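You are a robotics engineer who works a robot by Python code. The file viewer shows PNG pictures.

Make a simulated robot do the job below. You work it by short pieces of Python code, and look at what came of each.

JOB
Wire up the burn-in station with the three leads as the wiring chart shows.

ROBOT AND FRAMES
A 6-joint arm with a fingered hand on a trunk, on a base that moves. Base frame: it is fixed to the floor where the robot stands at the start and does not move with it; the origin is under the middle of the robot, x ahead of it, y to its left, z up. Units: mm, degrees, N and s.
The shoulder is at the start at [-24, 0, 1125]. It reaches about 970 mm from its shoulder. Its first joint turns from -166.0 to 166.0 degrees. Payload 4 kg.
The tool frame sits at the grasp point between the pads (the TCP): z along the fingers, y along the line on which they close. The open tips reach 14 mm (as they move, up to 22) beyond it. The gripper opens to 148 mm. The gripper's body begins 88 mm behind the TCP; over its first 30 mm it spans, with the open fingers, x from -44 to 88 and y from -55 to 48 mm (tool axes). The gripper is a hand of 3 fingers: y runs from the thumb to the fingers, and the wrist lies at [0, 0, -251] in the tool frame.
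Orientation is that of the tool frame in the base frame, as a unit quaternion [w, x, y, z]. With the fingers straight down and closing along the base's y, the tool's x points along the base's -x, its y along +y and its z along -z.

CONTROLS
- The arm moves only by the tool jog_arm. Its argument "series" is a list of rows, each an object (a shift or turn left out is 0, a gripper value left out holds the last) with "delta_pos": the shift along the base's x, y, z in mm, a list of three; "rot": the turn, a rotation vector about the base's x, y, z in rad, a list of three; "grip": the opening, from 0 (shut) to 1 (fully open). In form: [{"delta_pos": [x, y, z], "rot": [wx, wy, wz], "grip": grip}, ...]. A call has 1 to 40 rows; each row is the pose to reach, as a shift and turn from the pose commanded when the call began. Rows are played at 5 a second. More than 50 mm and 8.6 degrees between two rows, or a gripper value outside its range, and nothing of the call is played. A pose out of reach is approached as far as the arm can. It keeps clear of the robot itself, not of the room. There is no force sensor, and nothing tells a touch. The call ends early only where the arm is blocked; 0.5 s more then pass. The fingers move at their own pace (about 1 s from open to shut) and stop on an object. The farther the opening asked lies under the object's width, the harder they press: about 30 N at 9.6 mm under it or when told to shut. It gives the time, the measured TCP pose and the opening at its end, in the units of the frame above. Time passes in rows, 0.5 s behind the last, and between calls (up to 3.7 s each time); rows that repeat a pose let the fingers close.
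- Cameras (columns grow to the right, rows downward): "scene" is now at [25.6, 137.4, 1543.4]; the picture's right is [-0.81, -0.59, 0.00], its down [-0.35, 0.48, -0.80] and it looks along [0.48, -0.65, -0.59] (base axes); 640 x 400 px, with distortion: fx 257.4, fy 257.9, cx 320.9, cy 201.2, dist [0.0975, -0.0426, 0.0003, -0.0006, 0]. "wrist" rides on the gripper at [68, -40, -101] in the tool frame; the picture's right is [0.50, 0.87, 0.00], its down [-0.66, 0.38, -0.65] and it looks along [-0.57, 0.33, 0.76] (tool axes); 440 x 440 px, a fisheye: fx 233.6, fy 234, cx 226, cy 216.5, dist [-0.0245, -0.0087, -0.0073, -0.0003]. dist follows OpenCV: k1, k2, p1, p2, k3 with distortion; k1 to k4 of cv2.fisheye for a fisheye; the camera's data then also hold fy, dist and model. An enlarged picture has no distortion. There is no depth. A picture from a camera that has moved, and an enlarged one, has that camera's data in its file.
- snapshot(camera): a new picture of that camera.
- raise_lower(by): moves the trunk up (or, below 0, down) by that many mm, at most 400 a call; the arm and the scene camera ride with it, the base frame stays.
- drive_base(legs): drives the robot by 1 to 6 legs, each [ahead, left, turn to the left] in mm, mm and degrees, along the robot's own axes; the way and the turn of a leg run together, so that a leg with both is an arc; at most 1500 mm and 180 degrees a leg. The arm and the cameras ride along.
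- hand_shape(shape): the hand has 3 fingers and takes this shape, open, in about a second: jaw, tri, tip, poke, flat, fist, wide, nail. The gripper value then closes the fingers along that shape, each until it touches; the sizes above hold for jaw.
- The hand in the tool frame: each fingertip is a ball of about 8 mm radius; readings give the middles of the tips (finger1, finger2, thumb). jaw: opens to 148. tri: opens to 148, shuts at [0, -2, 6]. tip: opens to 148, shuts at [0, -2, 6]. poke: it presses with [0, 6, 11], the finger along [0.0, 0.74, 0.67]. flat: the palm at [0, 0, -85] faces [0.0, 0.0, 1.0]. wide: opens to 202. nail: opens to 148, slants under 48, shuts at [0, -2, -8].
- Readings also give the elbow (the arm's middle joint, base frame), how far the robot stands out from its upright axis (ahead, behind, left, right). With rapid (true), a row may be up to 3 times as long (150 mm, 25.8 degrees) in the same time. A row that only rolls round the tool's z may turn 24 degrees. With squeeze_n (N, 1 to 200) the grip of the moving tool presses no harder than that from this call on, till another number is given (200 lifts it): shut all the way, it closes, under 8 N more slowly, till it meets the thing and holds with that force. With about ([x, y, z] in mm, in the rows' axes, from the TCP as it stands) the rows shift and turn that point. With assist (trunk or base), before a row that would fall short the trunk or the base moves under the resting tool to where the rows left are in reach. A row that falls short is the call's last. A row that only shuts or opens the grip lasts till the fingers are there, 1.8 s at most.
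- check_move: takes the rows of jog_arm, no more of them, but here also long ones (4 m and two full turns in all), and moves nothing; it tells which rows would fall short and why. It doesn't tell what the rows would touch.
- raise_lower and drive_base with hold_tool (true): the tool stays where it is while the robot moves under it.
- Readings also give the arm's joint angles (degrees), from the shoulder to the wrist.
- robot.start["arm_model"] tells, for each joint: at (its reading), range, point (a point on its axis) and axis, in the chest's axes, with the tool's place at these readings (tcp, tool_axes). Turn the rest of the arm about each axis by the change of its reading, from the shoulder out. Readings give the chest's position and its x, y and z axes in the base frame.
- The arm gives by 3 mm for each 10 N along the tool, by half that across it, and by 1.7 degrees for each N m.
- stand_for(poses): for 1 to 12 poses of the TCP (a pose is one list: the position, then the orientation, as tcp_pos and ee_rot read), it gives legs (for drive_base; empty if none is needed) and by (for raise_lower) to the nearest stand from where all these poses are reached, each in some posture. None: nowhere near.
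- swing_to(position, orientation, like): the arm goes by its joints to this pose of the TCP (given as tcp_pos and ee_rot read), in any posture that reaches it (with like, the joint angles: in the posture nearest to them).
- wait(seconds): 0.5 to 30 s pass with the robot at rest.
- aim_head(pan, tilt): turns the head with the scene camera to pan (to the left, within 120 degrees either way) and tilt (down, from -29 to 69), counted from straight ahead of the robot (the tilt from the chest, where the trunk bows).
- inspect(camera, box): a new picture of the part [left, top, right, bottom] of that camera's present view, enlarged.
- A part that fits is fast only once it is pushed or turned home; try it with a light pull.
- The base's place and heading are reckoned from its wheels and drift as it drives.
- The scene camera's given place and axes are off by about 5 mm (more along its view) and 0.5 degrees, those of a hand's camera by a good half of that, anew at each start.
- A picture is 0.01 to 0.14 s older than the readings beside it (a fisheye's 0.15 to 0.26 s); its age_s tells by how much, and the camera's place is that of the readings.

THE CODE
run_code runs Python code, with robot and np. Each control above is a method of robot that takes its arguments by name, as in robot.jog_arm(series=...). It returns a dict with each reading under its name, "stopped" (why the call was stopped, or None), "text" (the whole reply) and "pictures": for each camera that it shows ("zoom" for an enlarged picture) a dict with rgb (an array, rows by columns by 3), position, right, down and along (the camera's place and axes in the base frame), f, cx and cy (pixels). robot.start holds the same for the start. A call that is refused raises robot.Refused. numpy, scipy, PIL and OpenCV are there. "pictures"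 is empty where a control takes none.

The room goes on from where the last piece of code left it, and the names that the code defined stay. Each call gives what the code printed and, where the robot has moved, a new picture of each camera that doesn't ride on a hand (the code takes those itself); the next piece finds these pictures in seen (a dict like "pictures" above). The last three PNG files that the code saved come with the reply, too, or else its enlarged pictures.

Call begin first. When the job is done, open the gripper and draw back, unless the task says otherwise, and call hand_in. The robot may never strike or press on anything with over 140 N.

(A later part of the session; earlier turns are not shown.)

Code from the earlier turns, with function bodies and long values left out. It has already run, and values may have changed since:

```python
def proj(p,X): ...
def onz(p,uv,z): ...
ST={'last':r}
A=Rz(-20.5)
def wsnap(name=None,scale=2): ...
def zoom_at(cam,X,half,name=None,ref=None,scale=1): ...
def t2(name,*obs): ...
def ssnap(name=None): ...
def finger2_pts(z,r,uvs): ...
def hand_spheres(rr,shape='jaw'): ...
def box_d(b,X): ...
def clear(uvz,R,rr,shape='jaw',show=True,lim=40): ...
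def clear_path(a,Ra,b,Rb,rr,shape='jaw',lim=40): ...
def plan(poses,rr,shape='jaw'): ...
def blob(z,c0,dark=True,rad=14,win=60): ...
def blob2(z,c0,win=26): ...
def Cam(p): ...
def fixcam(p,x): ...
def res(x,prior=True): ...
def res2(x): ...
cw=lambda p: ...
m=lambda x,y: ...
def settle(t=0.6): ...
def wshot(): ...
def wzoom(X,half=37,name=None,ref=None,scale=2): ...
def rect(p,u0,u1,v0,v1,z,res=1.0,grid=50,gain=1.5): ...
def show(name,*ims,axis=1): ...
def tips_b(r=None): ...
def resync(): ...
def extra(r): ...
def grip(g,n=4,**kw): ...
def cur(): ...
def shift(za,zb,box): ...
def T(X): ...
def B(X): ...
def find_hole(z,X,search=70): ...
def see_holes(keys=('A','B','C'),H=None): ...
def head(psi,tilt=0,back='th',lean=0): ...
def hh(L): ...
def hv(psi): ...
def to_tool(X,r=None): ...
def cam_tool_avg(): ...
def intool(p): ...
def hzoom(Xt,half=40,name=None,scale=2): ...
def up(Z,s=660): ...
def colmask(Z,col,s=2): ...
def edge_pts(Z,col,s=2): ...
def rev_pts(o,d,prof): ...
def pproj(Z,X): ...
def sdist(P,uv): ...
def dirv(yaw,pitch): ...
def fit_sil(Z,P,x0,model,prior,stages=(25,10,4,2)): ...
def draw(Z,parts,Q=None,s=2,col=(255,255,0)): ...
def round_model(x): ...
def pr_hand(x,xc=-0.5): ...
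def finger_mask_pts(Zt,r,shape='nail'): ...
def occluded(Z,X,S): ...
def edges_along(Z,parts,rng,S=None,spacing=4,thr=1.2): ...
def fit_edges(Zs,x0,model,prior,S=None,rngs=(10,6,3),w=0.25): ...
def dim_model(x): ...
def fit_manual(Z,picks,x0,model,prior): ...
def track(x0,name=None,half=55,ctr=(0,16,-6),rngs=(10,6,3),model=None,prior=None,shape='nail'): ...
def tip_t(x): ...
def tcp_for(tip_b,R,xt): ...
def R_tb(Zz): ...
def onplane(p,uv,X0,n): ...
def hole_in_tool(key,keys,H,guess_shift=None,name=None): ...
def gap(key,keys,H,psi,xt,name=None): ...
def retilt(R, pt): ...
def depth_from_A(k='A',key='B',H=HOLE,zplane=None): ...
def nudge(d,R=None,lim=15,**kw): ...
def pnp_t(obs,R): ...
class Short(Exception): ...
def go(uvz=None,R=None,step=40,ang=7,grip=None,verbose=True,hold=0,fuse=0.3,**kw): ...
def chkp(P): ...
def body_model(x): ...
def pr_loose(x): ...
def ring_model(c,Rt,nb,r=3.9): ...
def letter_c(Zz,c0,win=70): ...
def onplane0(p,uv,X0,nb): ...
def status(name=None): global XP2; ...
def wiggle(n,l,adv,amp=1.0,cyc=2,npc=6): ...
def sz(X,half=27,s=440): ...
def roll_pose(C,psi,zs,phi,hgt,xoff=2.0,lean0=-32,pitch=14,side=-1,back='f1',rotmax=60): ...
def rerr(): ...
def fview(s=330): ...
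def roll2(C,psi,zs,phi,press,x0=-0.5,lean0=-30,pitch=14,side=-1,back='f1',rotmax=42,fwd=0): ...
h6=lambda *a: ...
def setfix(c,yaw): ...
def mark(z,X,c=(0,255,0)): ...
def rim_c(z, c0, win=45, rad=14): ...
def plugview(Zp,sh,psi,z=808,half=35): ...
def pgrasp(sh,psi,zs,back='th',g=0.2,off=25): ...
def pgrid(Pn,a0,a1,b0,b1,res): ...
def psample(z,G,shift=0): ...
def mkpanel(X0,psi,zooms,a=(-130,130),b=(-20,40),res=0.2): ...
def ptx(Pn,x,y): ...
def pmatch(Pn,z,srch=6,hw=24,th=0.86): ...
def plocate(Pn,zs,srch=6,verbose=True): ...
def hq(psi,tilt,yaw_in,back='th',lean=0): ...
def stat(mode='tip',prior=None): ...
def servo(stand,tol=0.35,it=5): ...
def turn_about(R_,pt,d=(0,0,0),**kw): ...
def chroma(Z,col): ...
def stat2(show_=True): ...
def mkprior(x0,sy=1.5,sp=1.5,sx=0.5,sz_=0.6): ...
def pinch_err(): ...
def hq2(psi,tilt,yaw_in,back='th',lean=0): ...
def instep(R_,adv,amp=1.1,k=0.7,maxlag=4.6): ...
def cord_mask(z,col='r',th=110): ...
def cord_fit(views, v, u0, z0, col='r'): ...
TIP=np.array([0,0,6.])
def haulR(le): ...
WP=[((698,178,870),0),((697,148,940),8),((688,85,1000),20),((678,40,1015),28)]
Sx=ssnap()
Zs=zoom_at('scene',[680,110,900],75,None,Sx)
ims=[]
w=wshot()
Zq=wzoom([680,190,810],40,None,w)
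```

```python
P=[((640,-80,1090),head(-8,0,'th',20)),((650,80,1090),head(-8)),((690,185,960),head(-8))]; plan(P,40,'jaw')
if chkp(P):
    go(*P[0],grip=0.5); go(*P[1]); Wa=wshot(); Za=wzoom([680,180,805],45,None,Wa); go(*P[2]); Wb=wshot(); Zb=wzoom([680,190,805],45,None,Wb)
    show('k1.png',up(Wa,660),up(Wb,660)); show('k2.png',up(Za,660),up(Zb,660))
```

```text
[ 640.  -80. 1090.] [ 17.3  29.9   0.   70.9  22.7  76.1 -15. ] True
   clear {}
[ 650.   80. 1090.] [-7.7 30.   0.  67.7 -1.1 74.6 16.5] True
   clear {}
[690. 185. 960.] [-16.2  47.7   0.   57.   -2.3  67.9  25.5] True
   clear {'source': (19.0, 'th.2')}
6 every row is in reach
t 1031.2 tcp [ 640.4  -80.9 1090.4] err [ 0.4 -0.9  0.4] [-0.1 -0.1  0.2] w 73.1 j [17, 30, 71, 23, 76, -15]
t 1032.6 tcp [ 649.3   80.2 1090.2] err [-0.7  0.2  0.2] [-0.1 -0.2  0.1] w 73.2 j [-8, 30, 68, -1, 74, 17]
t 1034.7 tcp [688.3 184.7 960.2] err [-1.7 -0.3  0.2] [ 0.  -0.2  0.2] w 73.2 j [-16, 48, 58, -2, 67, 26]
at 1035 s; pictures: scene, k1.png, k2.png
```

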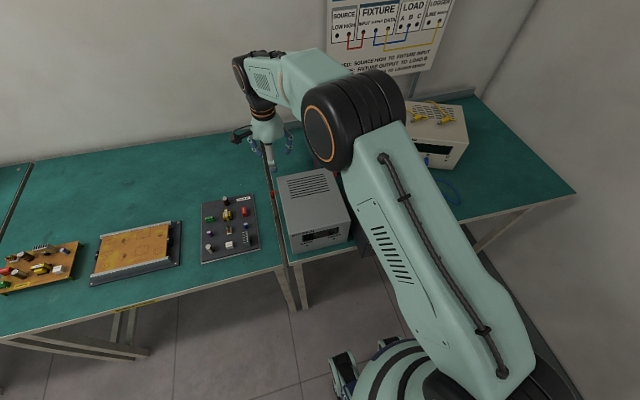

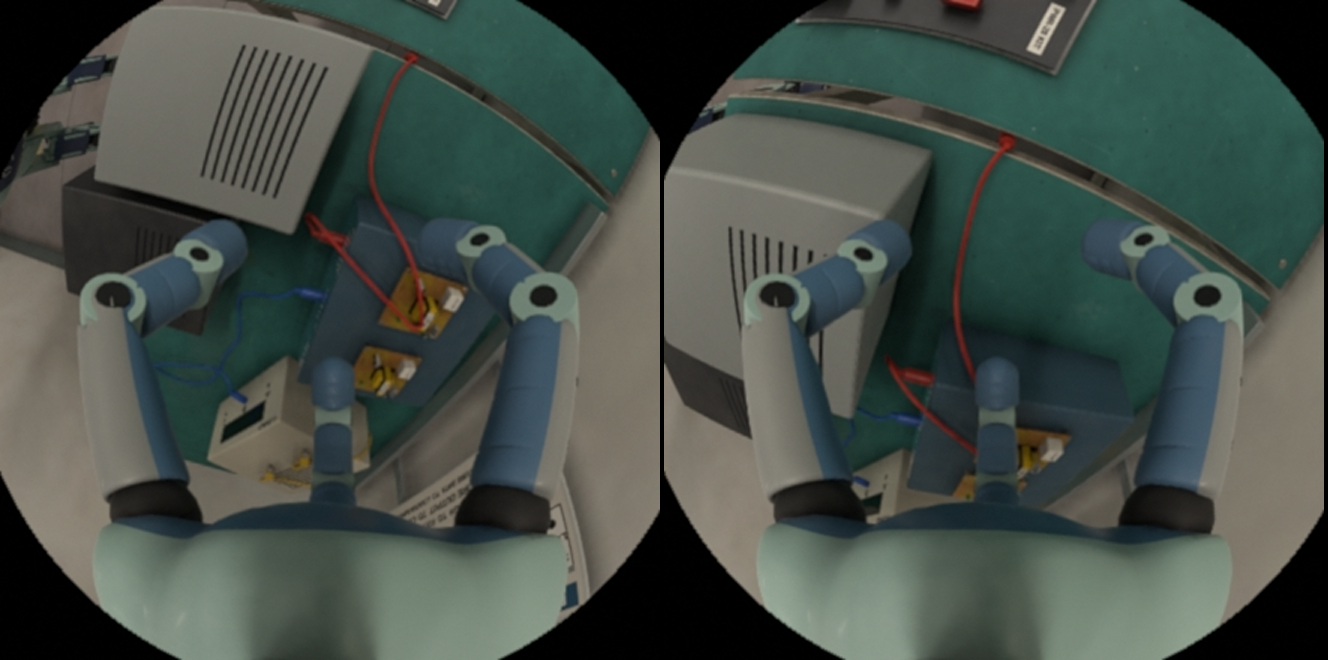

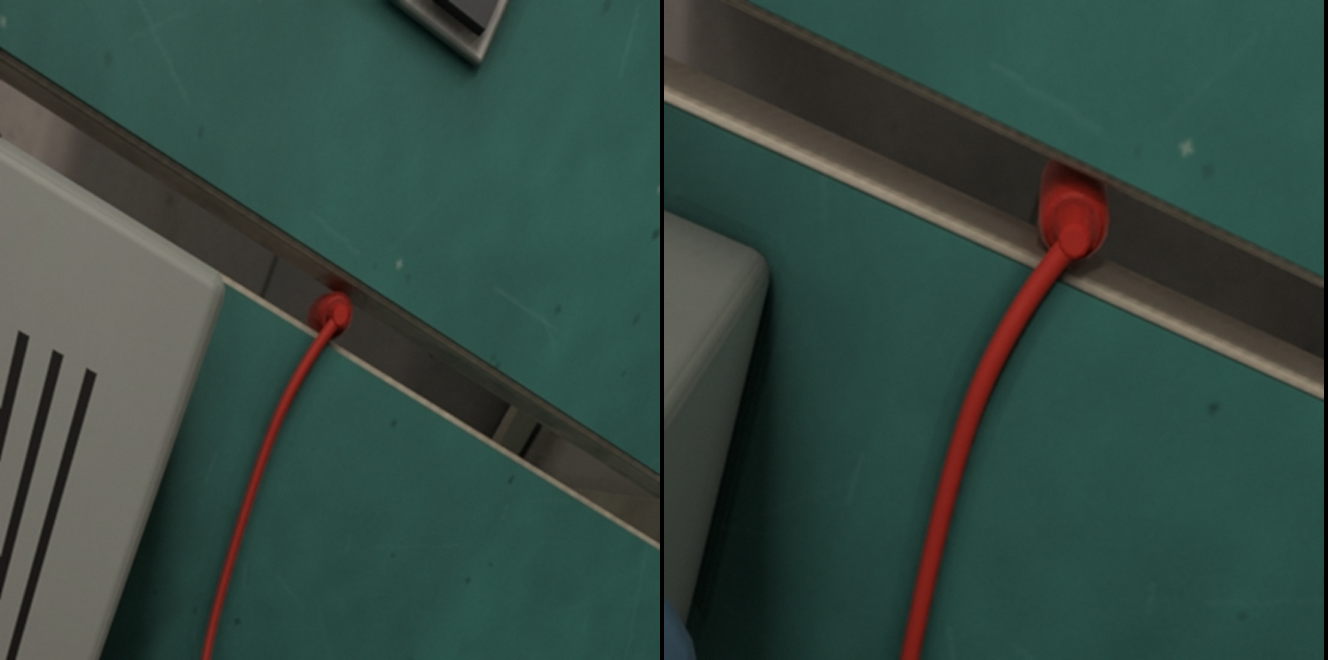

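```python
TAIL=t2('tail',(Za,h6(341,316)),(Zb,h6(1073-664,238)))
go((720,175,905),head(-70),step=25); Wc=wshot(); Zc_=wzoom([680,185,805],50,None,Wc)
for v in (120,140,160,170,180,190,195,200,205,210): print(cord_fit([Za,Zb,Zc_],v,680,812))
show('k1.png',up(Wc,660),up(Zc_,660))
```

```text
tail [684.6 215.  802.3] [0.8, 0.8]
t 1037.6 tcp [721.6 174.5 904.9] err [ 1.6 -0.5 -0.1] [-0.1  0.1 -0.4] w 73.2 j [-15, 58, 46, -2, 69, 86]
(array([680.6, 120. , 791.8]), np.float64(0.0008429771546173984))
(array([680. , 140. , 801.2]), np.float64(100.23678752045642))
(array([678. , 160. , 801.6]), np.float64(109.98086070230391))
(array([677.4, 170. , 801.6]), np.float64(121.19428983166873))
(array([677.2, 180. , 802. ]), np.float64(137.29988519529675))
(array([677.8, 190. , 801.8]), np.float64(155.15873442017275))
(array([678.6, 195. , 801.8]), np.float64(176.666903514863))
(array([679.6, 200. , 801.2]), np.float64(172.56031148882587))
(array([680.8, 205. , 800.4]), np.float64(172.6187633331319))
(array([684.2, 210. , 787.4]), np.float64(581.6070631937952))
at 1038 s; pictures: scene, k1.png
```

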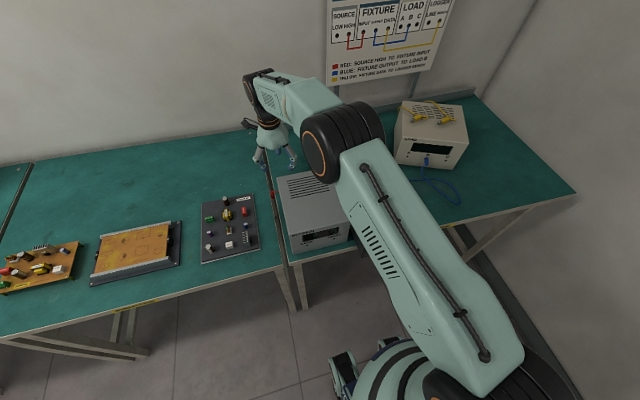

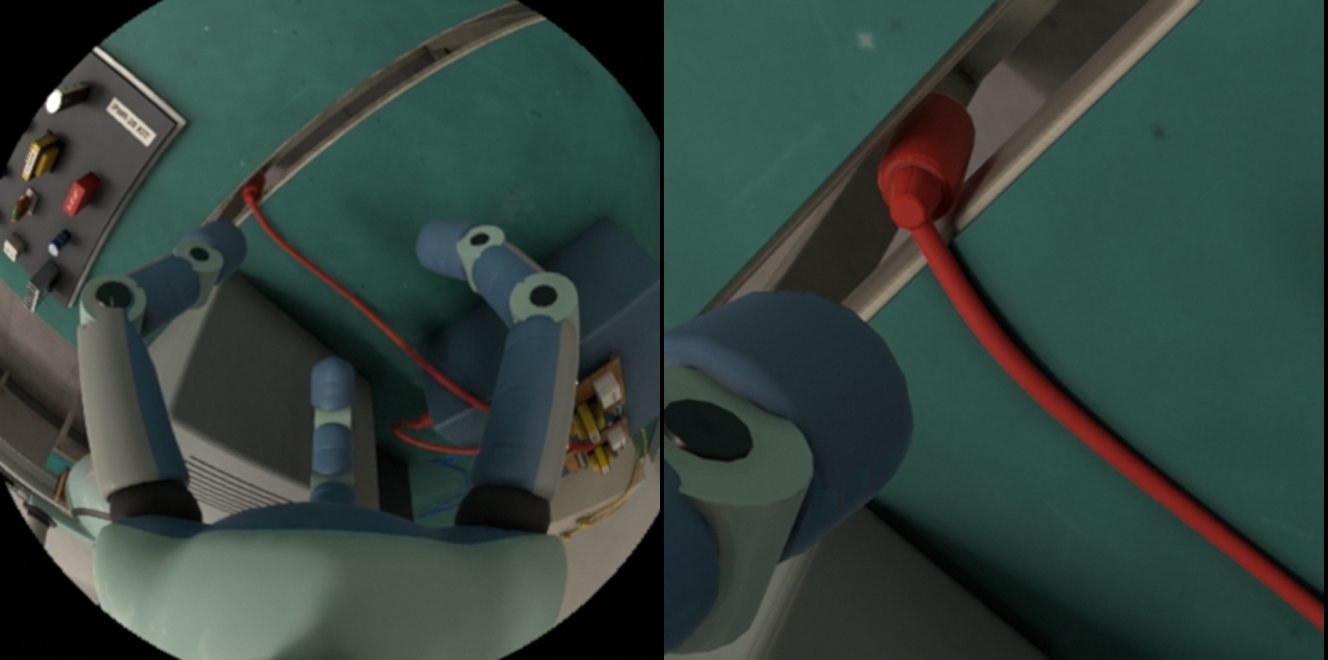

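```python
Rc=head(-187.5,6,'f1'); c0=np.array([678.3,192,809.0]); a=tcp_for(c0+2.0*hv(172.5),Rc,TIP)
P=[(a+[8,0,60],Rc),(a+[0,0,12],Rc),(a,Rc)]; plan(P,17,'jaw'); chkp(P)
go(None,None,grip=0.13,hold=3); go(*P[0],step=12); go(*P[1],step=8,hold=1); settle(); print(tips_b()); Z0=hzoom([0,0,10],45)
print(onz(Z0,proj(Z0,B([678.3,192,803.6])),803.6))
show('k1.png',mark(Z0,[[678.3,192,803.6],[677.3,180,803.6],[679.6,200,803.6]]),rect(Z0,655,705,170,225,803.6,0.125,5))
```

```text
[684.9 192.2 875. ] [-15.8  58.4   0.   50.1   0.3  69.6  83.6] True
   clear {'source': (16.9, 'f2.0')}
[676.9 192.2 827. ] [-15.8  61.1   0.   53.    0.4  64.   83.6] True
   clear {'source': (5.0, 'palm'), 'kit': (21.2, 'th.1'), 'table': (8.4, 'f1.2')}
[676.9 192.2 815. ] [-15.8  62.3   0.   52.5   0.4  63.2  83.6] True
   clear {'source': (5.0, 'palm'), 'kit': (16.8, 'th.1'), 'table': (-3.6, 'f1.2')}
3 every row is in reach
t 1039.9 tcp [721.4 174.7 904.6] err [ 0.9 -0.2 -0.4] [ 0.   0.1 -0.1] w 18.8 j [-15, 57, 47, -2, 68, 86]
t 1041.4 tcp [684.3 192.7 877. ] err [-0.7  0.5  2. ] [ 0.   0.2 -0.2] w 18.8 j [-16, 58, 51, 0, 69, 84]
t 1043.2 tcp [677.5 191.5 826.1] err [ 0.6 -0.7 -0.9] [ 0.   0.2 -0.2] w 18.8 j [-16, 61, 53, 0, 64, 84]
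[[694.3 190.7 818.4]
 [666.5 177.8 821.3]
 [670.3 208.8 820.8]]
[700.9 -59.9 803.6]
at 1044 s; pictures: scene, k1.png
```

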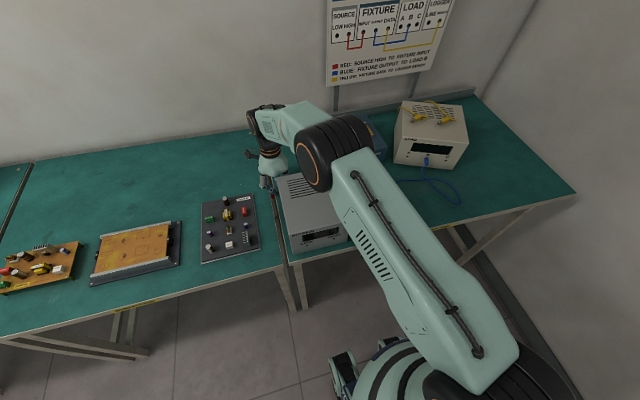

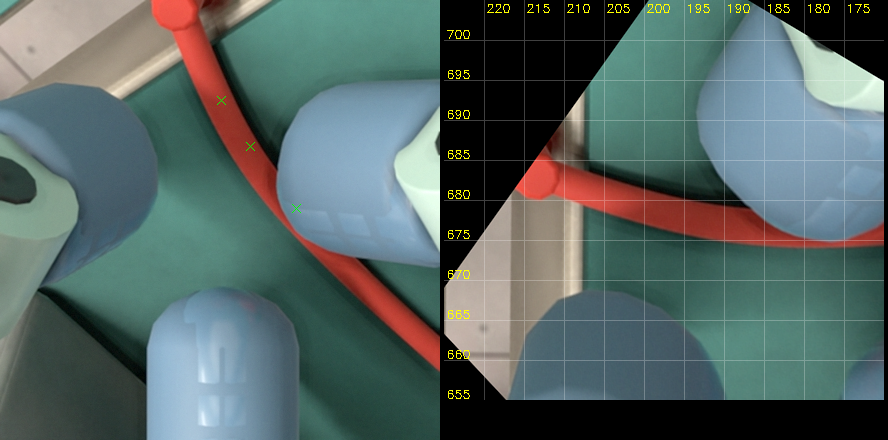

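```python
a=np.array([675.8,191.5,816.0]); r=go(a,Rc,step=4,hold=2,fuse=0); settle(); print(tips_b())
grip(0,7,squeeze_n=10); Z1=hzoom([0,0,10],55)
go(cur()+[1,1,10],Rc,step=2.5,fuse=0); r=settle(); Z2=hzoom([0,0,10],55)
show('k1.png',up(Z1,660),up(Z2,660))
```

```text
t 1045.1 tcp [674.4 192.6 816.9] err [-1.4  1.1  0.9] [ 0.   0.2 -0.2] w 19.0 j [-16, 62, 54, 0, 63, 84]
[[691.3 190.5 809.5]
 [663.2 178.5 811.9]
 [667.1 209.6 811.4]]
w 0.3 [[5.1, 2.7, 8.3], [-5.4, 3.1, 7.4], [0.2, -5.0, 6.6]] tcp [675.2 192.1 817.8]
t 1049.1 tcp [677.5 192.2 826.9] err [ 0.7 -0.3  0.9] [ 0.   0.2 -0.2] w 0.3 j [-16, 61, 53, 0, 64, 84]
at 1050 s; pictures: scene, k1.png
```

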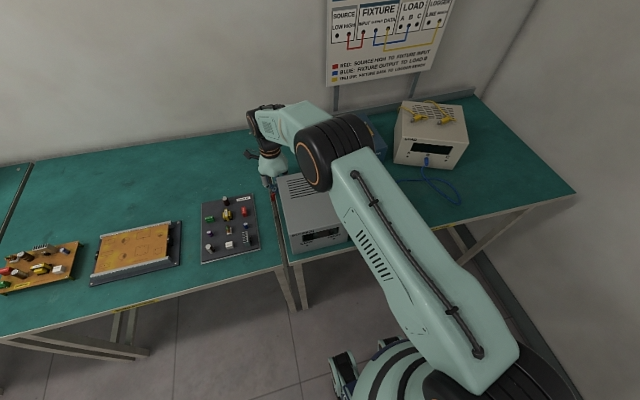

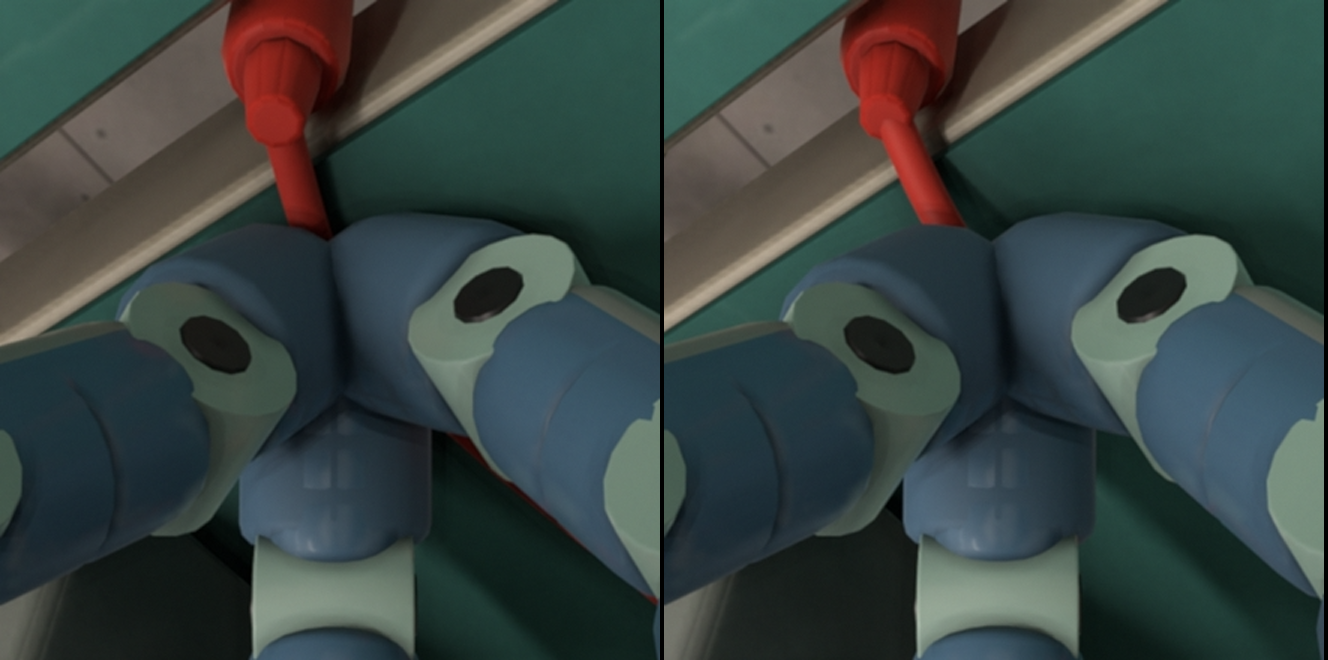

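```python
go(cur()+[10,0,70],Rc,step=10,grip=0.03); go((725,150,930),head(-70),grip=0.5,step=15)
Wd=wshot(); Zd=wzoom([695,100,820],65,None,Wd)
P=[((720,140,960),head(-130))]; plan(P,45); go(*P[0]); We=wshot(); Ze=wzoom([695,100,820],65,None,We)
Zf=cw(Wa); 
for v,u0,z0 in ((140,680,805),(120,683,808),(110,686,812),(100,690,815),(90,694,822),(80,698,830),(70,703,840),(60,710,850)): print(cord_fit([Zd,Ze,Wb],v,u0,z0))
show('k1.png',up(Zd,660),up(Ze,660),up(We,660))
```

```text
t 1054.4 tcp [685.9 192.1 896.5] err [-0.9 -0.4  0.5] [ 0.1 -0.1 -0.1] w 4.4 j [-16, 57, 49, 0, 72, 84]
t 1055.8 tcp [726.2 150.8 927.5] err [ 1.2  0.8 -2.5] [ 0.  -0.1  0.4] w 73.5 j [-13, 55, 47, -2, 70, 83]
[720. 140. 960.] [-11.8  51.7   0.   48.8  -1.6  72.  142.7] True
   clear {'source': (34.1, 'f2.1')}
t 1058.6 tcp [719.3 139.2 960.3] err [-0.7 -0.8  0.3] [-0.  -0.2 -0.3] w 73.5 j [-12, 51, 50, -2, 71, 143]
(array([679.6, 140. , 795.4]), np.float64(2.936258228554616))
(array([682.6, 120. , 789.2]), np.float64(1.542916159809167))
(array([684.2, 110. , 787. ]), np.float64(1.5813139942171508))
(array([687.6, 100. , 790. ]), np.float64(0.4878015555910104))
(array([692.,  90., 797.]), np.float64(0.01893695236559475))
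(array([697.4,  80. , 805. ]), np.float64(3.0128320443540735e-05))
(array([703.4,  70. , 815.6]), np.float64(5.451779378766666e-13))
(array([710.2,  60. , 826.6]), np.float64(1.654343339638446e-16))
at 1059 s; pictures: scene, k1.png
```

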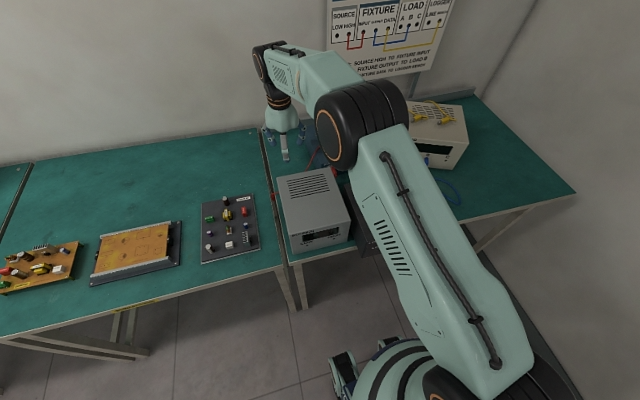

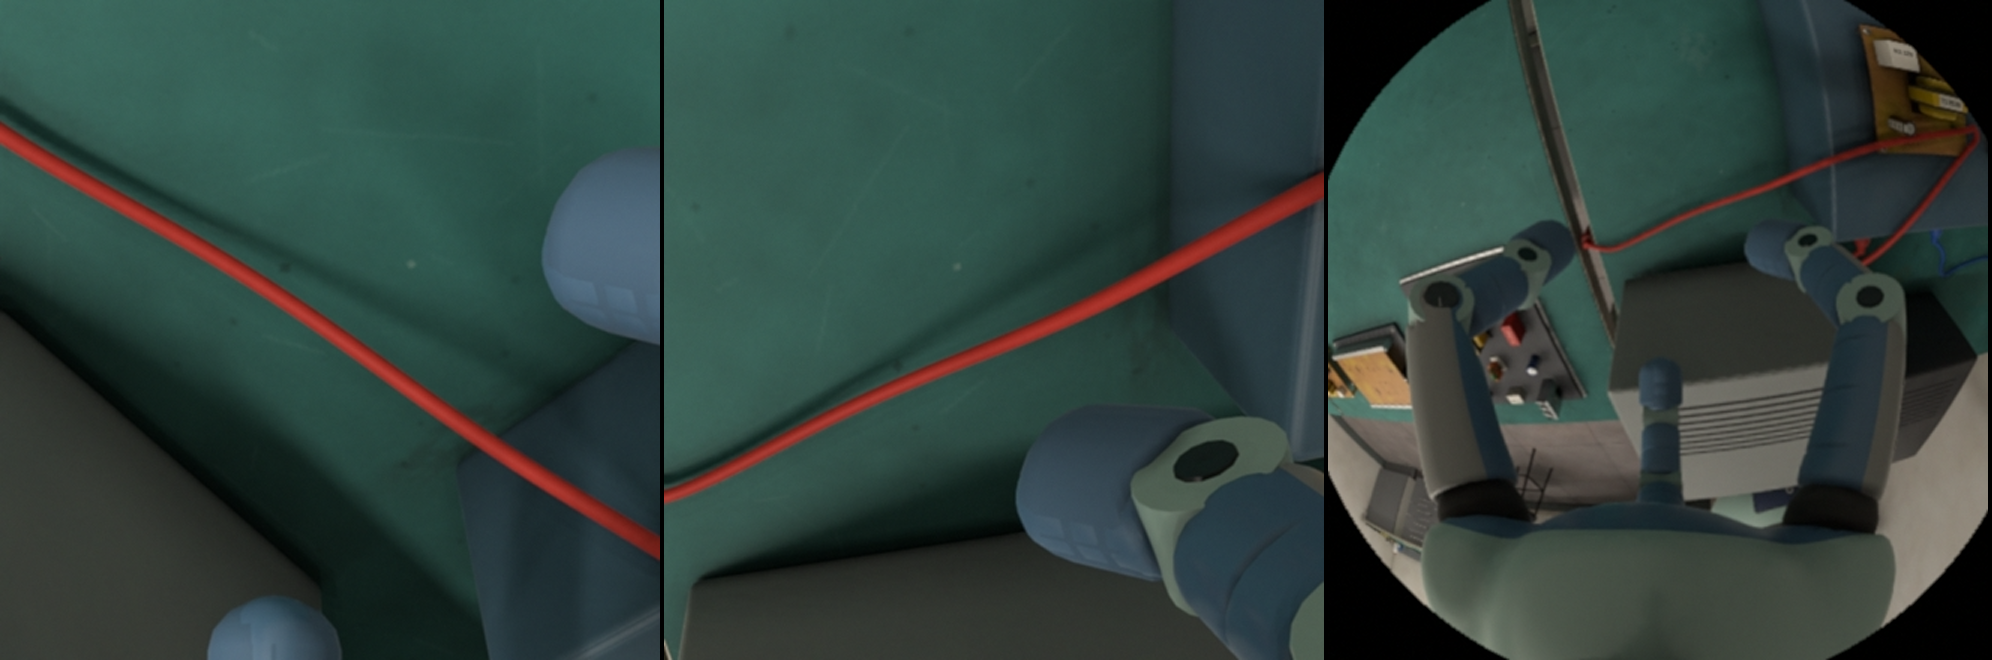

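```python
P=[((705,110,990),head(-40)),((705,110,985),head(40))]; plan(P,45); go(*P[0]); go(*P[1]); Wf=wshot(); Zf=wzoom([695,110,820],55,None,Wf); print(T(Wf['position']),T(We['position']))
CP_=[]
for v,u0,z0 in ((150,680,805),(140,680,805),(130,682,806),(120,683,808),(110,686,812),(100,690,815),(90,694,822),(80,698,830),(70,703,840),(60,710,850)): q=cord_fit([Zd,Ze,Zf],v,u0,z0); CP_.append(q[0]); print(q)
show('k1.png',up(Zf,660),up(Wf,660))
```

```text
[705. 110. 990.] [-9.5 45.4  0.  56.  -1.3 71.  50.4] True
   clear {'source': (37.4, 'f2.2')}
[705. 110. 985.] [ -9.5  45.6   0.   56.4  -1.3  70.3 -29.6] True
   clear {}
t 1062.1 tcp [704.2 108.6 990.9] err [-0.8 -1.4  0.9] [0.  0.  0.2] w 73.5 j [-10, 45, 56, -1, 71, 50]
t 1064.9 tcp [704.3 109.3 986.3] err [-0.7 -0.7  1.3] [ 0.2 -0.1  0. ] w 73.5 j [-10, 45, 57, -1, 70, -30]
[ 626.3  142.  1089.8] [ 800.   124.1 1065.3]
(array([685. , 150. , 813.6]), np.float64(61.59032389968883))
(array([689.2, 140. , 815.8]), np.float64(61.855372474775294))
(array([693.2, 130. , 818. ]), np.float64(52.62762818450593))
(array([697.6, 120. , 821.8]), np.float64(51.36047108241131))
(array([702. , 110. , 826.4]), np.float64(54.37215799531649))
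(array([706.6, 100. , 832.2]), np.float64(54.61870739715026))
(array([711.6,  90. , 839.2]), np.float64(57.86870004876854))
(array([717.6,  80. , 847.8]), np.float64(72.65664782827918))
(array([722.8,  70. , 854.6]), np.float64(20.868836031769963))
(array([729.8,  60. , 863.8]), np.float64(0.4984057998728635))
at 1066 s; pictures: scene, k1.png
```

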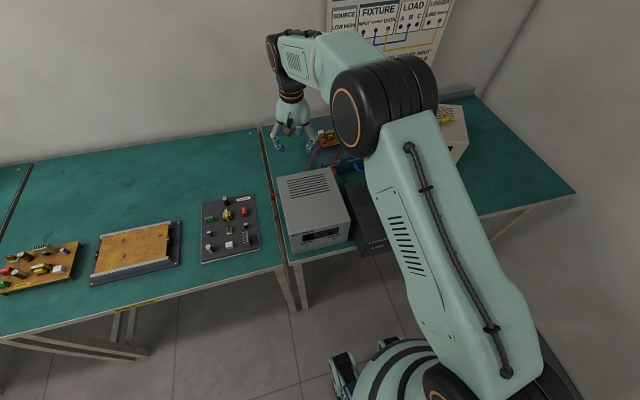

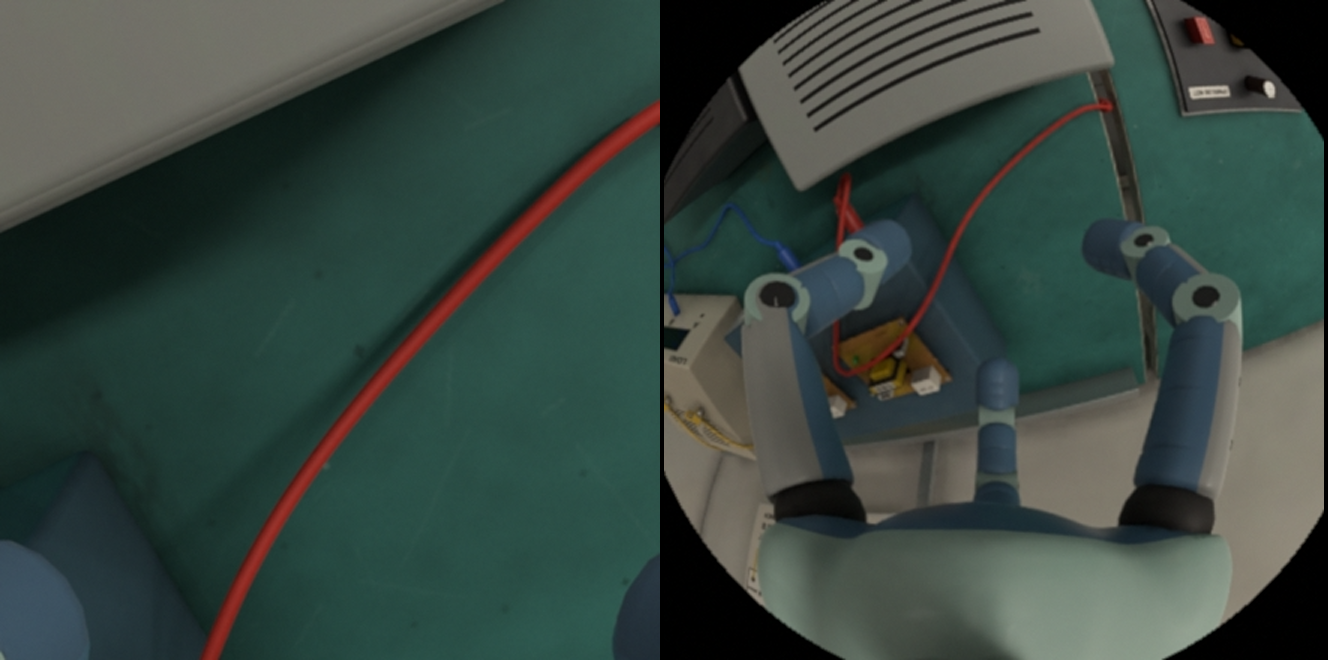

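```python
Rc=head(-158,0,'f1',0)
for le in (12,-12): print(le,(A.T@head(-158,0,'f1',le))[:,2])
LE=12 if (A.T@head(-158,0,'f1',12))[1,2]<0 else -12
Rc=head(-158,0,'f1',LE); c0=np.array([694,128,815.]); a=tcp_for(c0+2.5*hv(202),Rc,TIP+[0,0,1])
P=[((712,135,950),head(-100,0,'f1')),((712,140,930),Rc),(a+[3,5,30],Rc),(a,Rc)]; plan(P,23,'jaw'); chkp(P)
go(*P[0],grip=0.2); go(*P[1],step=20); go(*P[2],step=12); go(a+[0,0,14],Rc,step=6,hold=1); settle(); print(tips_b()); Z0=hzoom([0,0,12],55)
print(cord_fit([Zf,Z0],128,694,815),cord_fit([Zf,Ze,Z0],128,694,815))
show('k1.png',mark(Z0,CP_[:5]))
```

```text
12 [ 0.1 -0.2 -1. ]
-12 [-0.1  0.2 -1. ]
[712. 135. 950.] [-11.5  50.1   0.   53.6  -1.6  68.7  -7.5] True
   clear {}
[712. 140. 930.] [-16.3  50.7   0.   57.2 -15.7  64.5  61.5] True
   clear {'source': (33.1, 'th.1')}
[694.1 133.4 851.8] [-16.   53.7   0.   65.  -17.5  54.   64.7] True
   clear {'source': (8.5, 'th.0'), 'table': (31.0, 'th.2')}
[691.1 128.4 821.8] [-15.5  56.    0.   65.9 -18.2  50.9  65.4] True
   clear {'source': (-1.4, 'palm'), 'table': (1.0, 'th.2')}
7 every row is in reach
t 1066.6 tcp [711.9 135.9 950.4] err [-0.1  0.9  0.4] [ 0.1  0.2 -0.1] w 33.8 j [-12, 50, 54, -2, 69, -7]
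t 1068.8 tcp [714.  140.4 929.1] err [ 2.   0.4 -0.9] [-0.   0.3 -0.2] w 28.6 j [-16, 51, 57, -16, 65, 62]
t 1070.7 tcp [692.2 132.8 852.2] err [-2.  -0.6  0.4] [-0.   0.3 -0. ] w 28.6 j [-16, 54, 65, -18, 54, 65]
t 1071.8 tcp [691.2 127.6 834.6] err [ 0.1 -0.8 -1.2] [-0.2 -0.3 -0.1] w 28.6 j [-16, 55, 66, -18, 52, 66]
[[712.6 135.2 828.2]
 [688.1 104.5 832.8]
 [673.  140.4 824.9]]
(array([693.8, 128. , 820.6]), np.float64(59.70708628442253)) (array([694., 128., 818.]), np.float64(104.15613469001772))
at 1072 s; pictures: scene, k1.png
```

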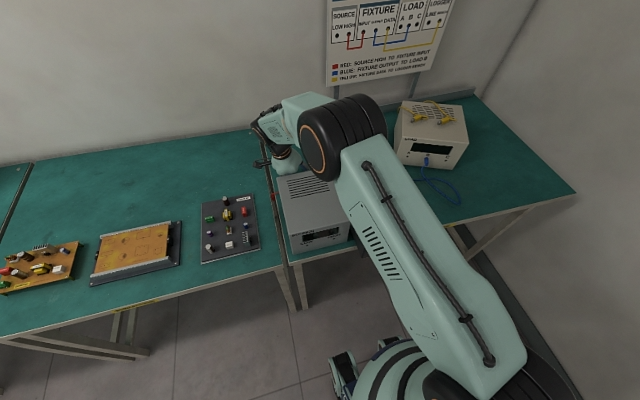

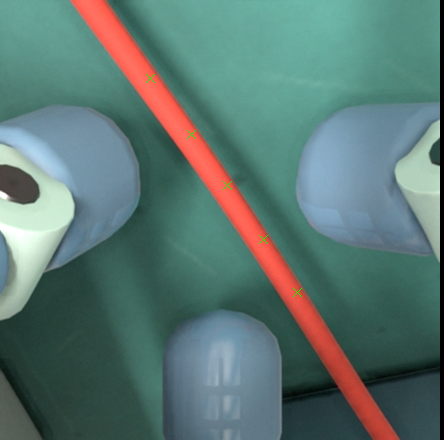

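```python
Rc=head(-158,7,'f1',12); c0=np.array([694,128,815.5]); a=tcp_for(c0+1.0*hv(202),Rc,TIP+[0,0,1]); clear(a,Rc,23,'jaw')
go(a+[0,0,14],Rc,step=5,ang=3); go(a,Rc,step=4,hold=1,fuse=0); settle(); print(tips_b())
grip(0,7,squeeze_n=10); Z1=hzoom([0,0,10],55)
PINCH=TIP+[0,0,1]
go(tcp_for((696,135,836),Rc,PINCH),Rc,step=4,fuse=0); settle(); Z2=hzoom([0,0,10],55); w=wsnap()
show('k1.png',up(Z1,600),up(Z2,600),up(w,600))
```

```text
{'source': (11.3, 'th.0'), 'table': (2.9, 'f1.2')}
t 1073.5 tcp [693.  128.9 837.9] err [-0.3 -0.4  1.6] [ 0.2 -0.2 -0.1] w 28.6 j [-16, 60, 54, -16, 64, 62]
t 1074.5 tcp [694.1 130.1 821.2] err [ 0.8  0.8 -1.1] [ 0.2 -0.2 -0.1] w 28.6 j [-16, 62, 54, -16, 64, 62]
[[714.6 137.4 812.4]
 [690.8 107.  820.9]
 [674.8 142.6 813.3]]
w 0.0 [[7.7, 4.5, 7.0], [-7.2, 4.6, 7.0], [-0.2, -3.8, 6.5]] tcp [694.2 130.2 821.3]
t 1079.1 tcp [696.6 136.9 844. ] err [0.4 0.2 1.2] [ 0.2 -0.2 -0.1] w 0.0 j [-17, 61, 52, -16, 66, 62]
at 1080 s; pictures: scene, k1.png
```

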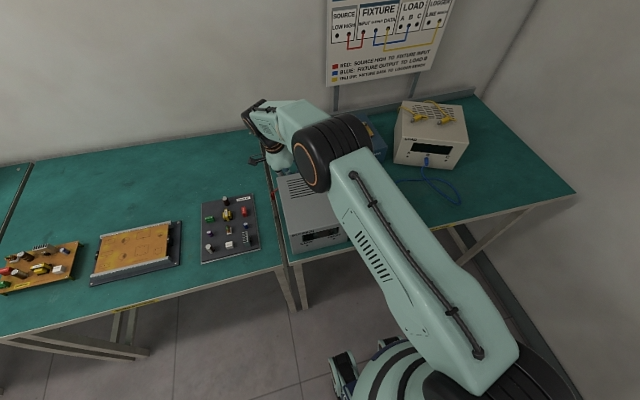

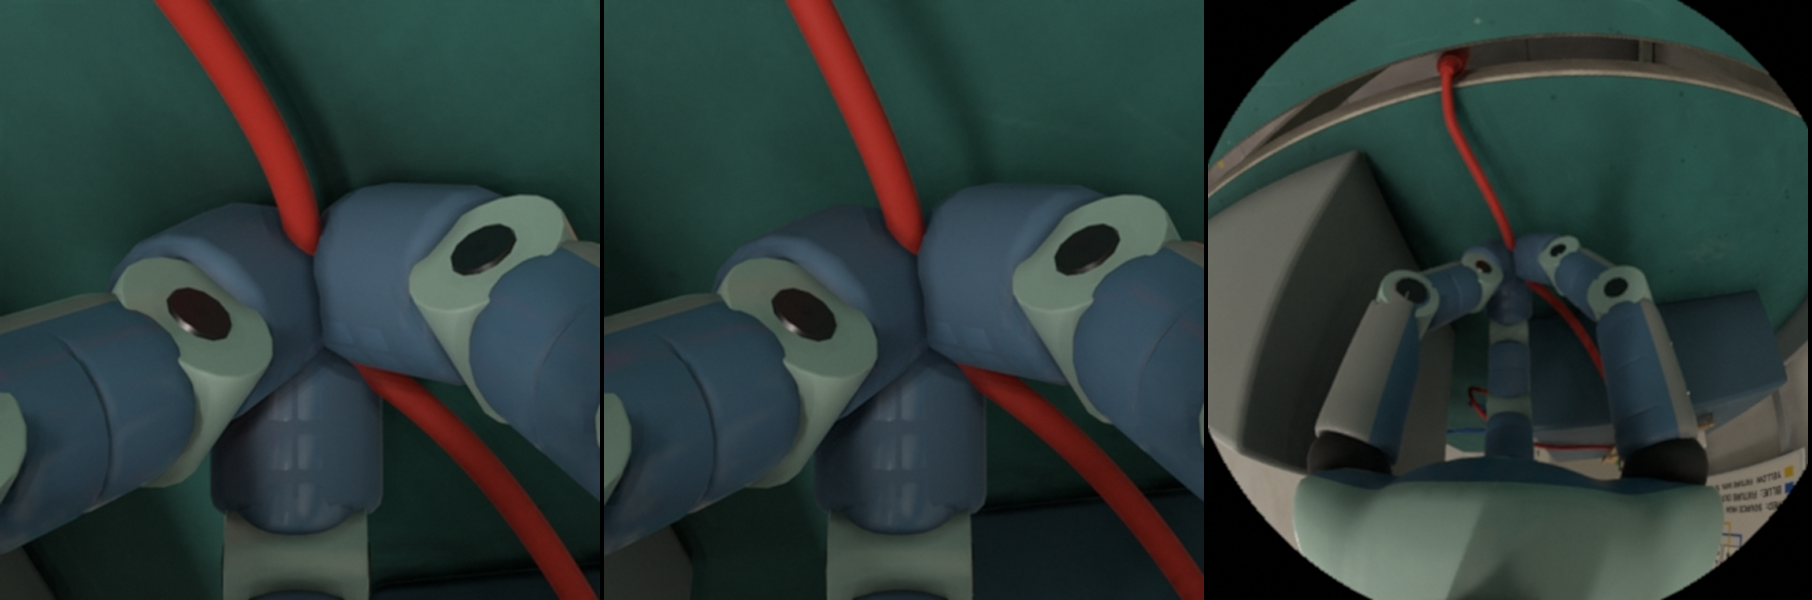

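```python
R2_=head(-165,-2,'f1',8)
WP=[((696,150,858),head(-160,4,'f1',11)),((696,170,875),head(-163,1,'f1',9)),((696,190,884),R2_),((694,197,898),R2_),((692,197,915),R2_),((690,195,935),R2_),((688,190,965),R2_)]
P=[(tcp_for(p,R_,PINCH),R_) for p,R_ in WP]; plan(P,8,'jaw'); ims=[]
if chkp(P):
    for i,(q,R_) in enumerate(P[:5]):
        r=go(q,R_,step=5,ang=2,fuse=0)
        if i>=2: w=wshot(); ims.append(up(w,600))
        assert np.linalg.norm(np.array(r['tcp_pos'])-ST['cp'])<4
    show('k1.png',*ims)
```

```text
[696.  151.4 864.9] [-17.2  57.3   0.   54.9 -14.9  64.7  64.2] True
   clear {'source': (17.0, 'palm'), 'table': (26.2, 'th.2')}
[695.8 171.1 881.9] [-18.1  54.8   0.   56.9 -12.8  62.8  67.5] True
   clear {'source': (21.0, 'th.0')}
[695.5 190.9 890.9] [-19.4  53.    0.   59.1 -12.4  59.9  71.1] True
   clear {'source': (24.3, 'th.0')}
[693.5 197.9 904.9] [-20.1  52.    0.   58.7 -12.3  61.4  71.5] True
   clear {'source': (35.5, 'th.1')}
[691.5 197.9 921.9] [-20.2  50.3   0.   59.1 -12.2  62.7  71.3] True
   clear {'source': (37.4, 'th.1')}
[689.5 195.9 941.9] [-20.2  48.4   0.   59.4 -12.   64.2  70.9] True
   clear {'source': (37.0, 'th.1')}
[687.5 190.9 971.9] [-20.   45.9   0.   59.4 -11.7  66.7  70.1] True
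   clear {'source': (38.3, 'th.1')}
7 every row is in reach
t 1081.3 tcp [695.3 151.2 863.6] err [-0.7 -0.3 -1.3] [-0.  -0.1  0.5] w 0.0 j [-17, 57, 55, -15, 64, 64]
t 1082.8 tcp [695.7 171.7 882.5] err [-0.1  0.6  0.6] [0.1 0.2 0.1] w 0.0 j [-18, 55, 57, -13, 63, 67]
t 1084.3 tcp [695.6 191.2 891. ] err [0.1 0.3 0.1] [ 0.1 -0.   0.3] w 0.0 j [-20, 53, 59, -12, 60, 71]
t 1086.1 tcp [693.2 199.1 905.7] err [-0.3  1.2  0.8] [0.1 0.  0.4] w 0.0 j [-20, 52, 59, -12, 61, 71]
t 1088.0 tcp [691.7 197.7 922.1] err [ 0.2 -0.1  0.2] [0.1 0.  0.4] w 0.0 j [-20, 50, 59, -12, 62, 71]
at 1089 s; pictures: scene, k1.png
```

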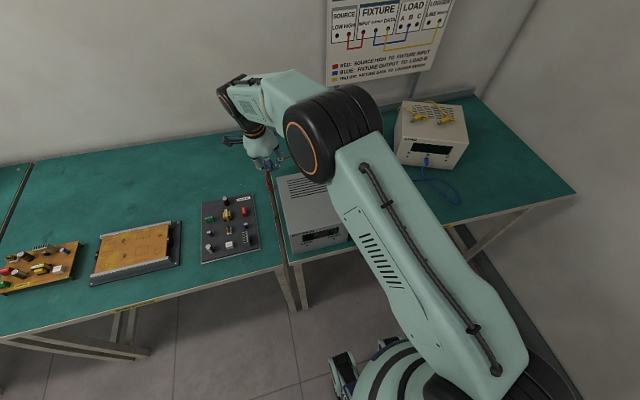

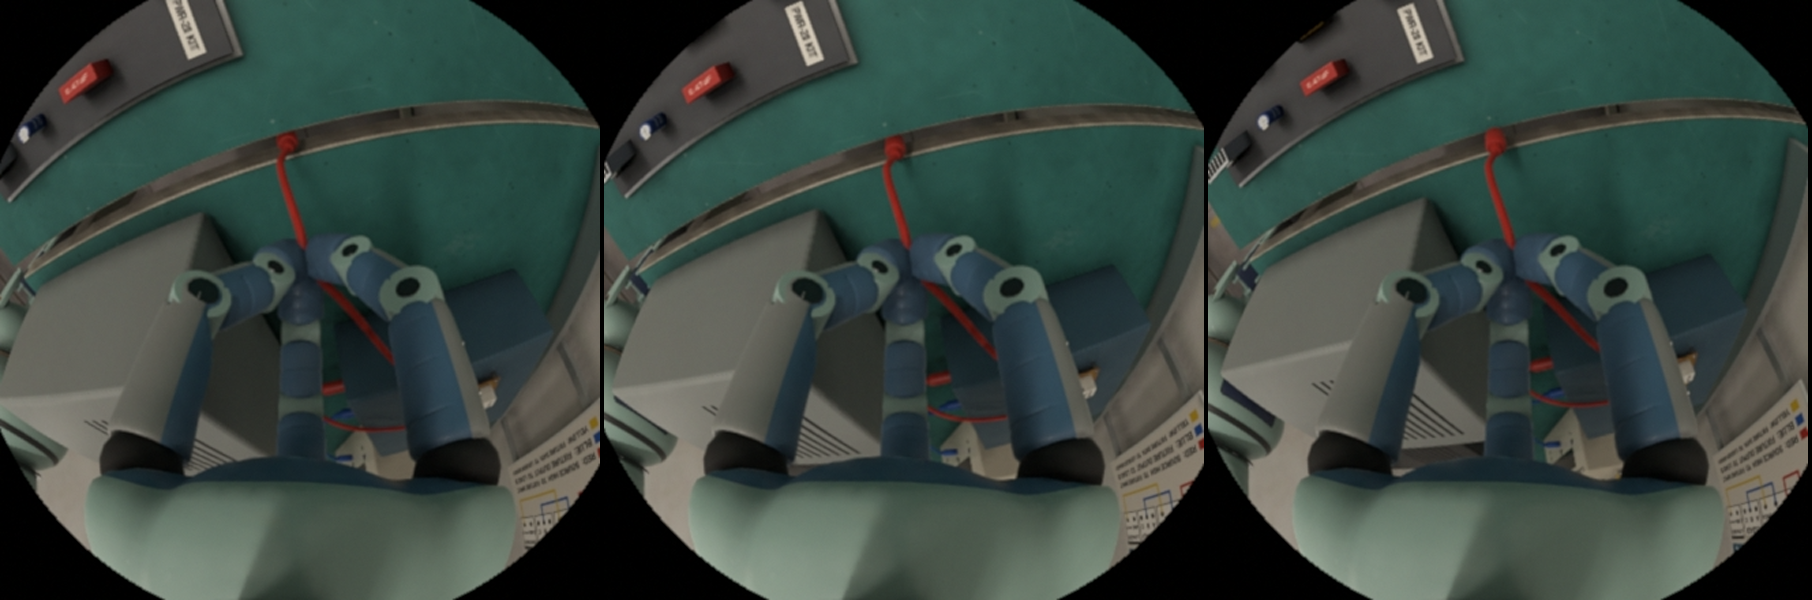

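```python
for q,R_ in P[5:]: go(q,R_,step=6,fuse=0)
R3_=head(-165,0,'f1',0)
P=[(tcp_for((680,160,1030),R3_,PINCH),R3_),(tcp_for((660,130,1085),R3_,PINCH),R3_),(tcp_for((540,85,1085),R3_,PINCH),R3_)]; plan(P,8,'jaw')
if chkp(P):
    for q,R_ in P: go(q,R_,step=10)
settle(1.5); w=wshot(); Sx=ssnap(); Zs=zoom_at('scene',[570,70,980],100,None,Sx)
show('k1.png',up(w,640),up(Zs,1024))
```

```text
t 1090.1 tcp [689.6 195.8 942.4] err [ 0.  -0.1  0.5] [ 0.1 -0.   0.3] w 0.0 j [-20, 48, 60, -12, 64, 71]
t 1091.7 tcp [688.9 191.3 971.4] err [ 1.3  0.5 -0.5] [0.1 0.  0.4] w 0.0 j [-20, 46, 59, -12, 66, 70]
[ 680.  160. 1037.] [-14.6  40.7   0.   57.5  -2.   74.4  60.5] True
   clear {}
[ 660.  130. 1092.] [-12.4  33.6   0.   61.2  -1.7  77.7  58.2] True
   clear {}
[ 540.   85. 1092.] [-10.3  13.    0.   95.4  -1.5  64.   56.4] True
   clear {}
4 every row is in reach
t 1094.0 tcp [ 680.9  162.  1038.2] err [0.9 2.  1.2] [-0.1 -0.1  0.3] w 0.0 j [-15, 41, 57, -2, 74, 60]
t 1095.9 tcp [ 660.7  129.8 1091.5] err [ 0.7 -0.2 -0.5] [-0.  -0.2  0.2] w 0.0 j [-12, 34, 61, -2, 77, 58]
t 1099.0 tcp [ 540.2   86.  1093.4] err [0.2 1.  1.4] [0.  0.  0.3] w 0.0 j [-11, 13, 96, -2, 64, 56]
at 1101 s; pictures: scene, k1.png
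```

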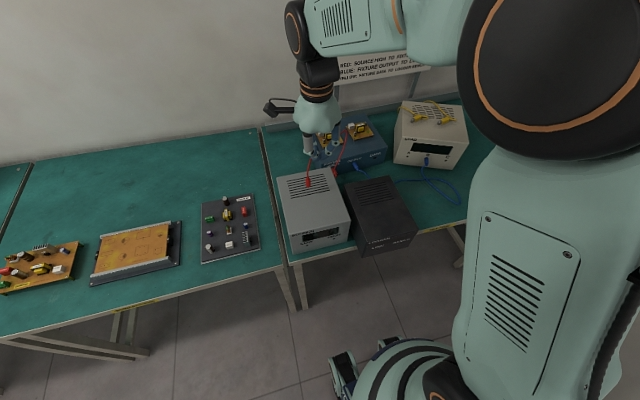

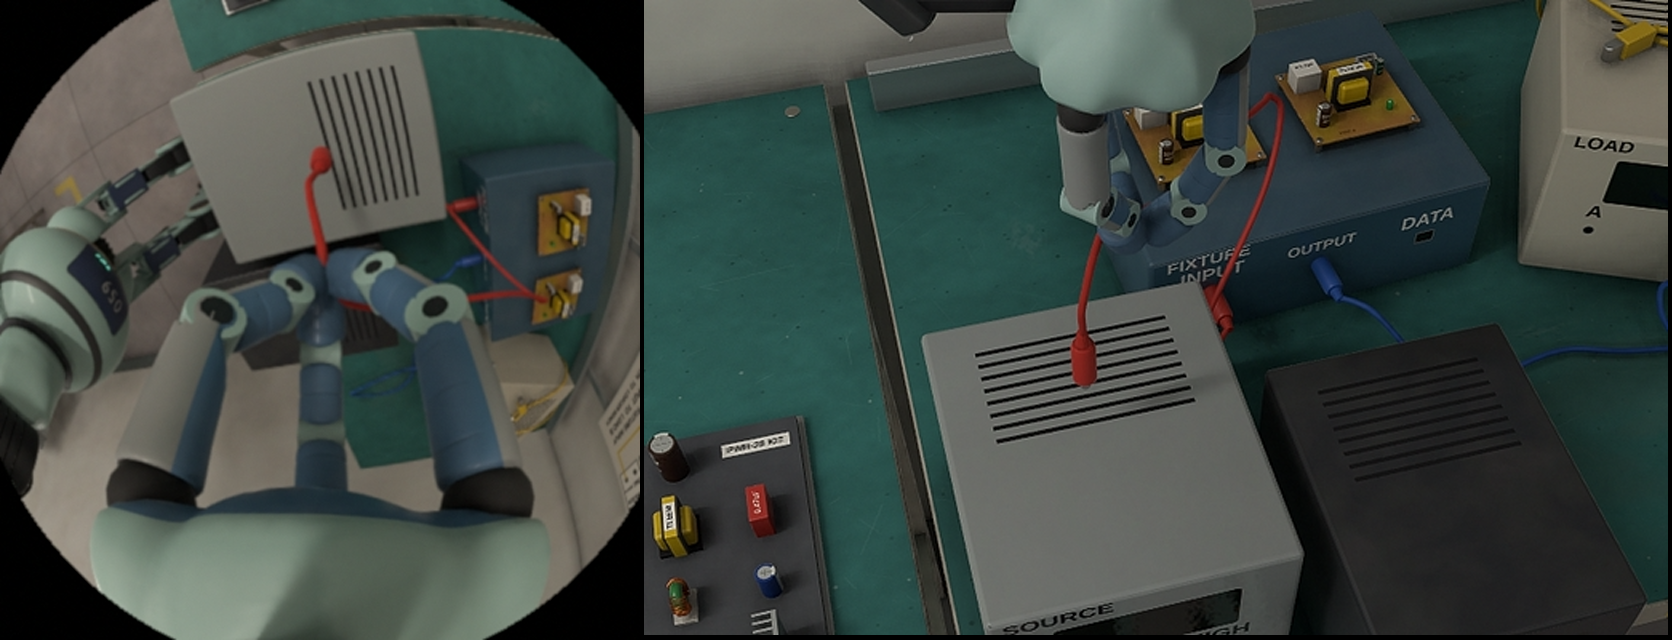

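```python
WP=[(515,90,1075),(515,80,1050),(515,58,1022),(515,30,988),(515,2,958),(515,-20,938)]
P=[(tcp_for(p,R3_,PINCH),R3_) for p in WP]; plan(P,8,'jaw'); ims=[]
if chkp(P):
    for i,(q,R_) in enumerate(P):
        go(q,R_,step=7,verbose=False)
        if i in (1,3,5): ims.append(up(wshot(),600))
show('k1.png',*ims)
```

```text
[ 515.   90. 1082.] [-11.5  10.2   0.  101.4  -1.8  60.9  57.8] True
   clear {}
[ 515.   80. 1057.] [-10.1  11.5   0.  103.9  -1.6  57.   56.5] True
   clear {}
[ 515.   58. 1029.] [ -7.2  13.    0.  106.7  -1.2  52.6  53.5] True
   clear {}
[515.  30. 995.] [ -3.6  15.5   0.  109.4  -0.7  47.4  49.5] True
   clear {}
[515.   2. 965.] [  0.1  18.3   0.  111.    0.   43.   45.5] True
   clear {'source': (22.5, 'th.2')}
[515. -20. 945.] [  2.9  20.4   0.  111.7   0.6  40.2  42.2] True
   clear {'source': (21.0, 'th.2'), 'logger': (21.7, 'f1.2')}
6 every row is in reach
at 1113 s; pictures: scene, k1.png
```

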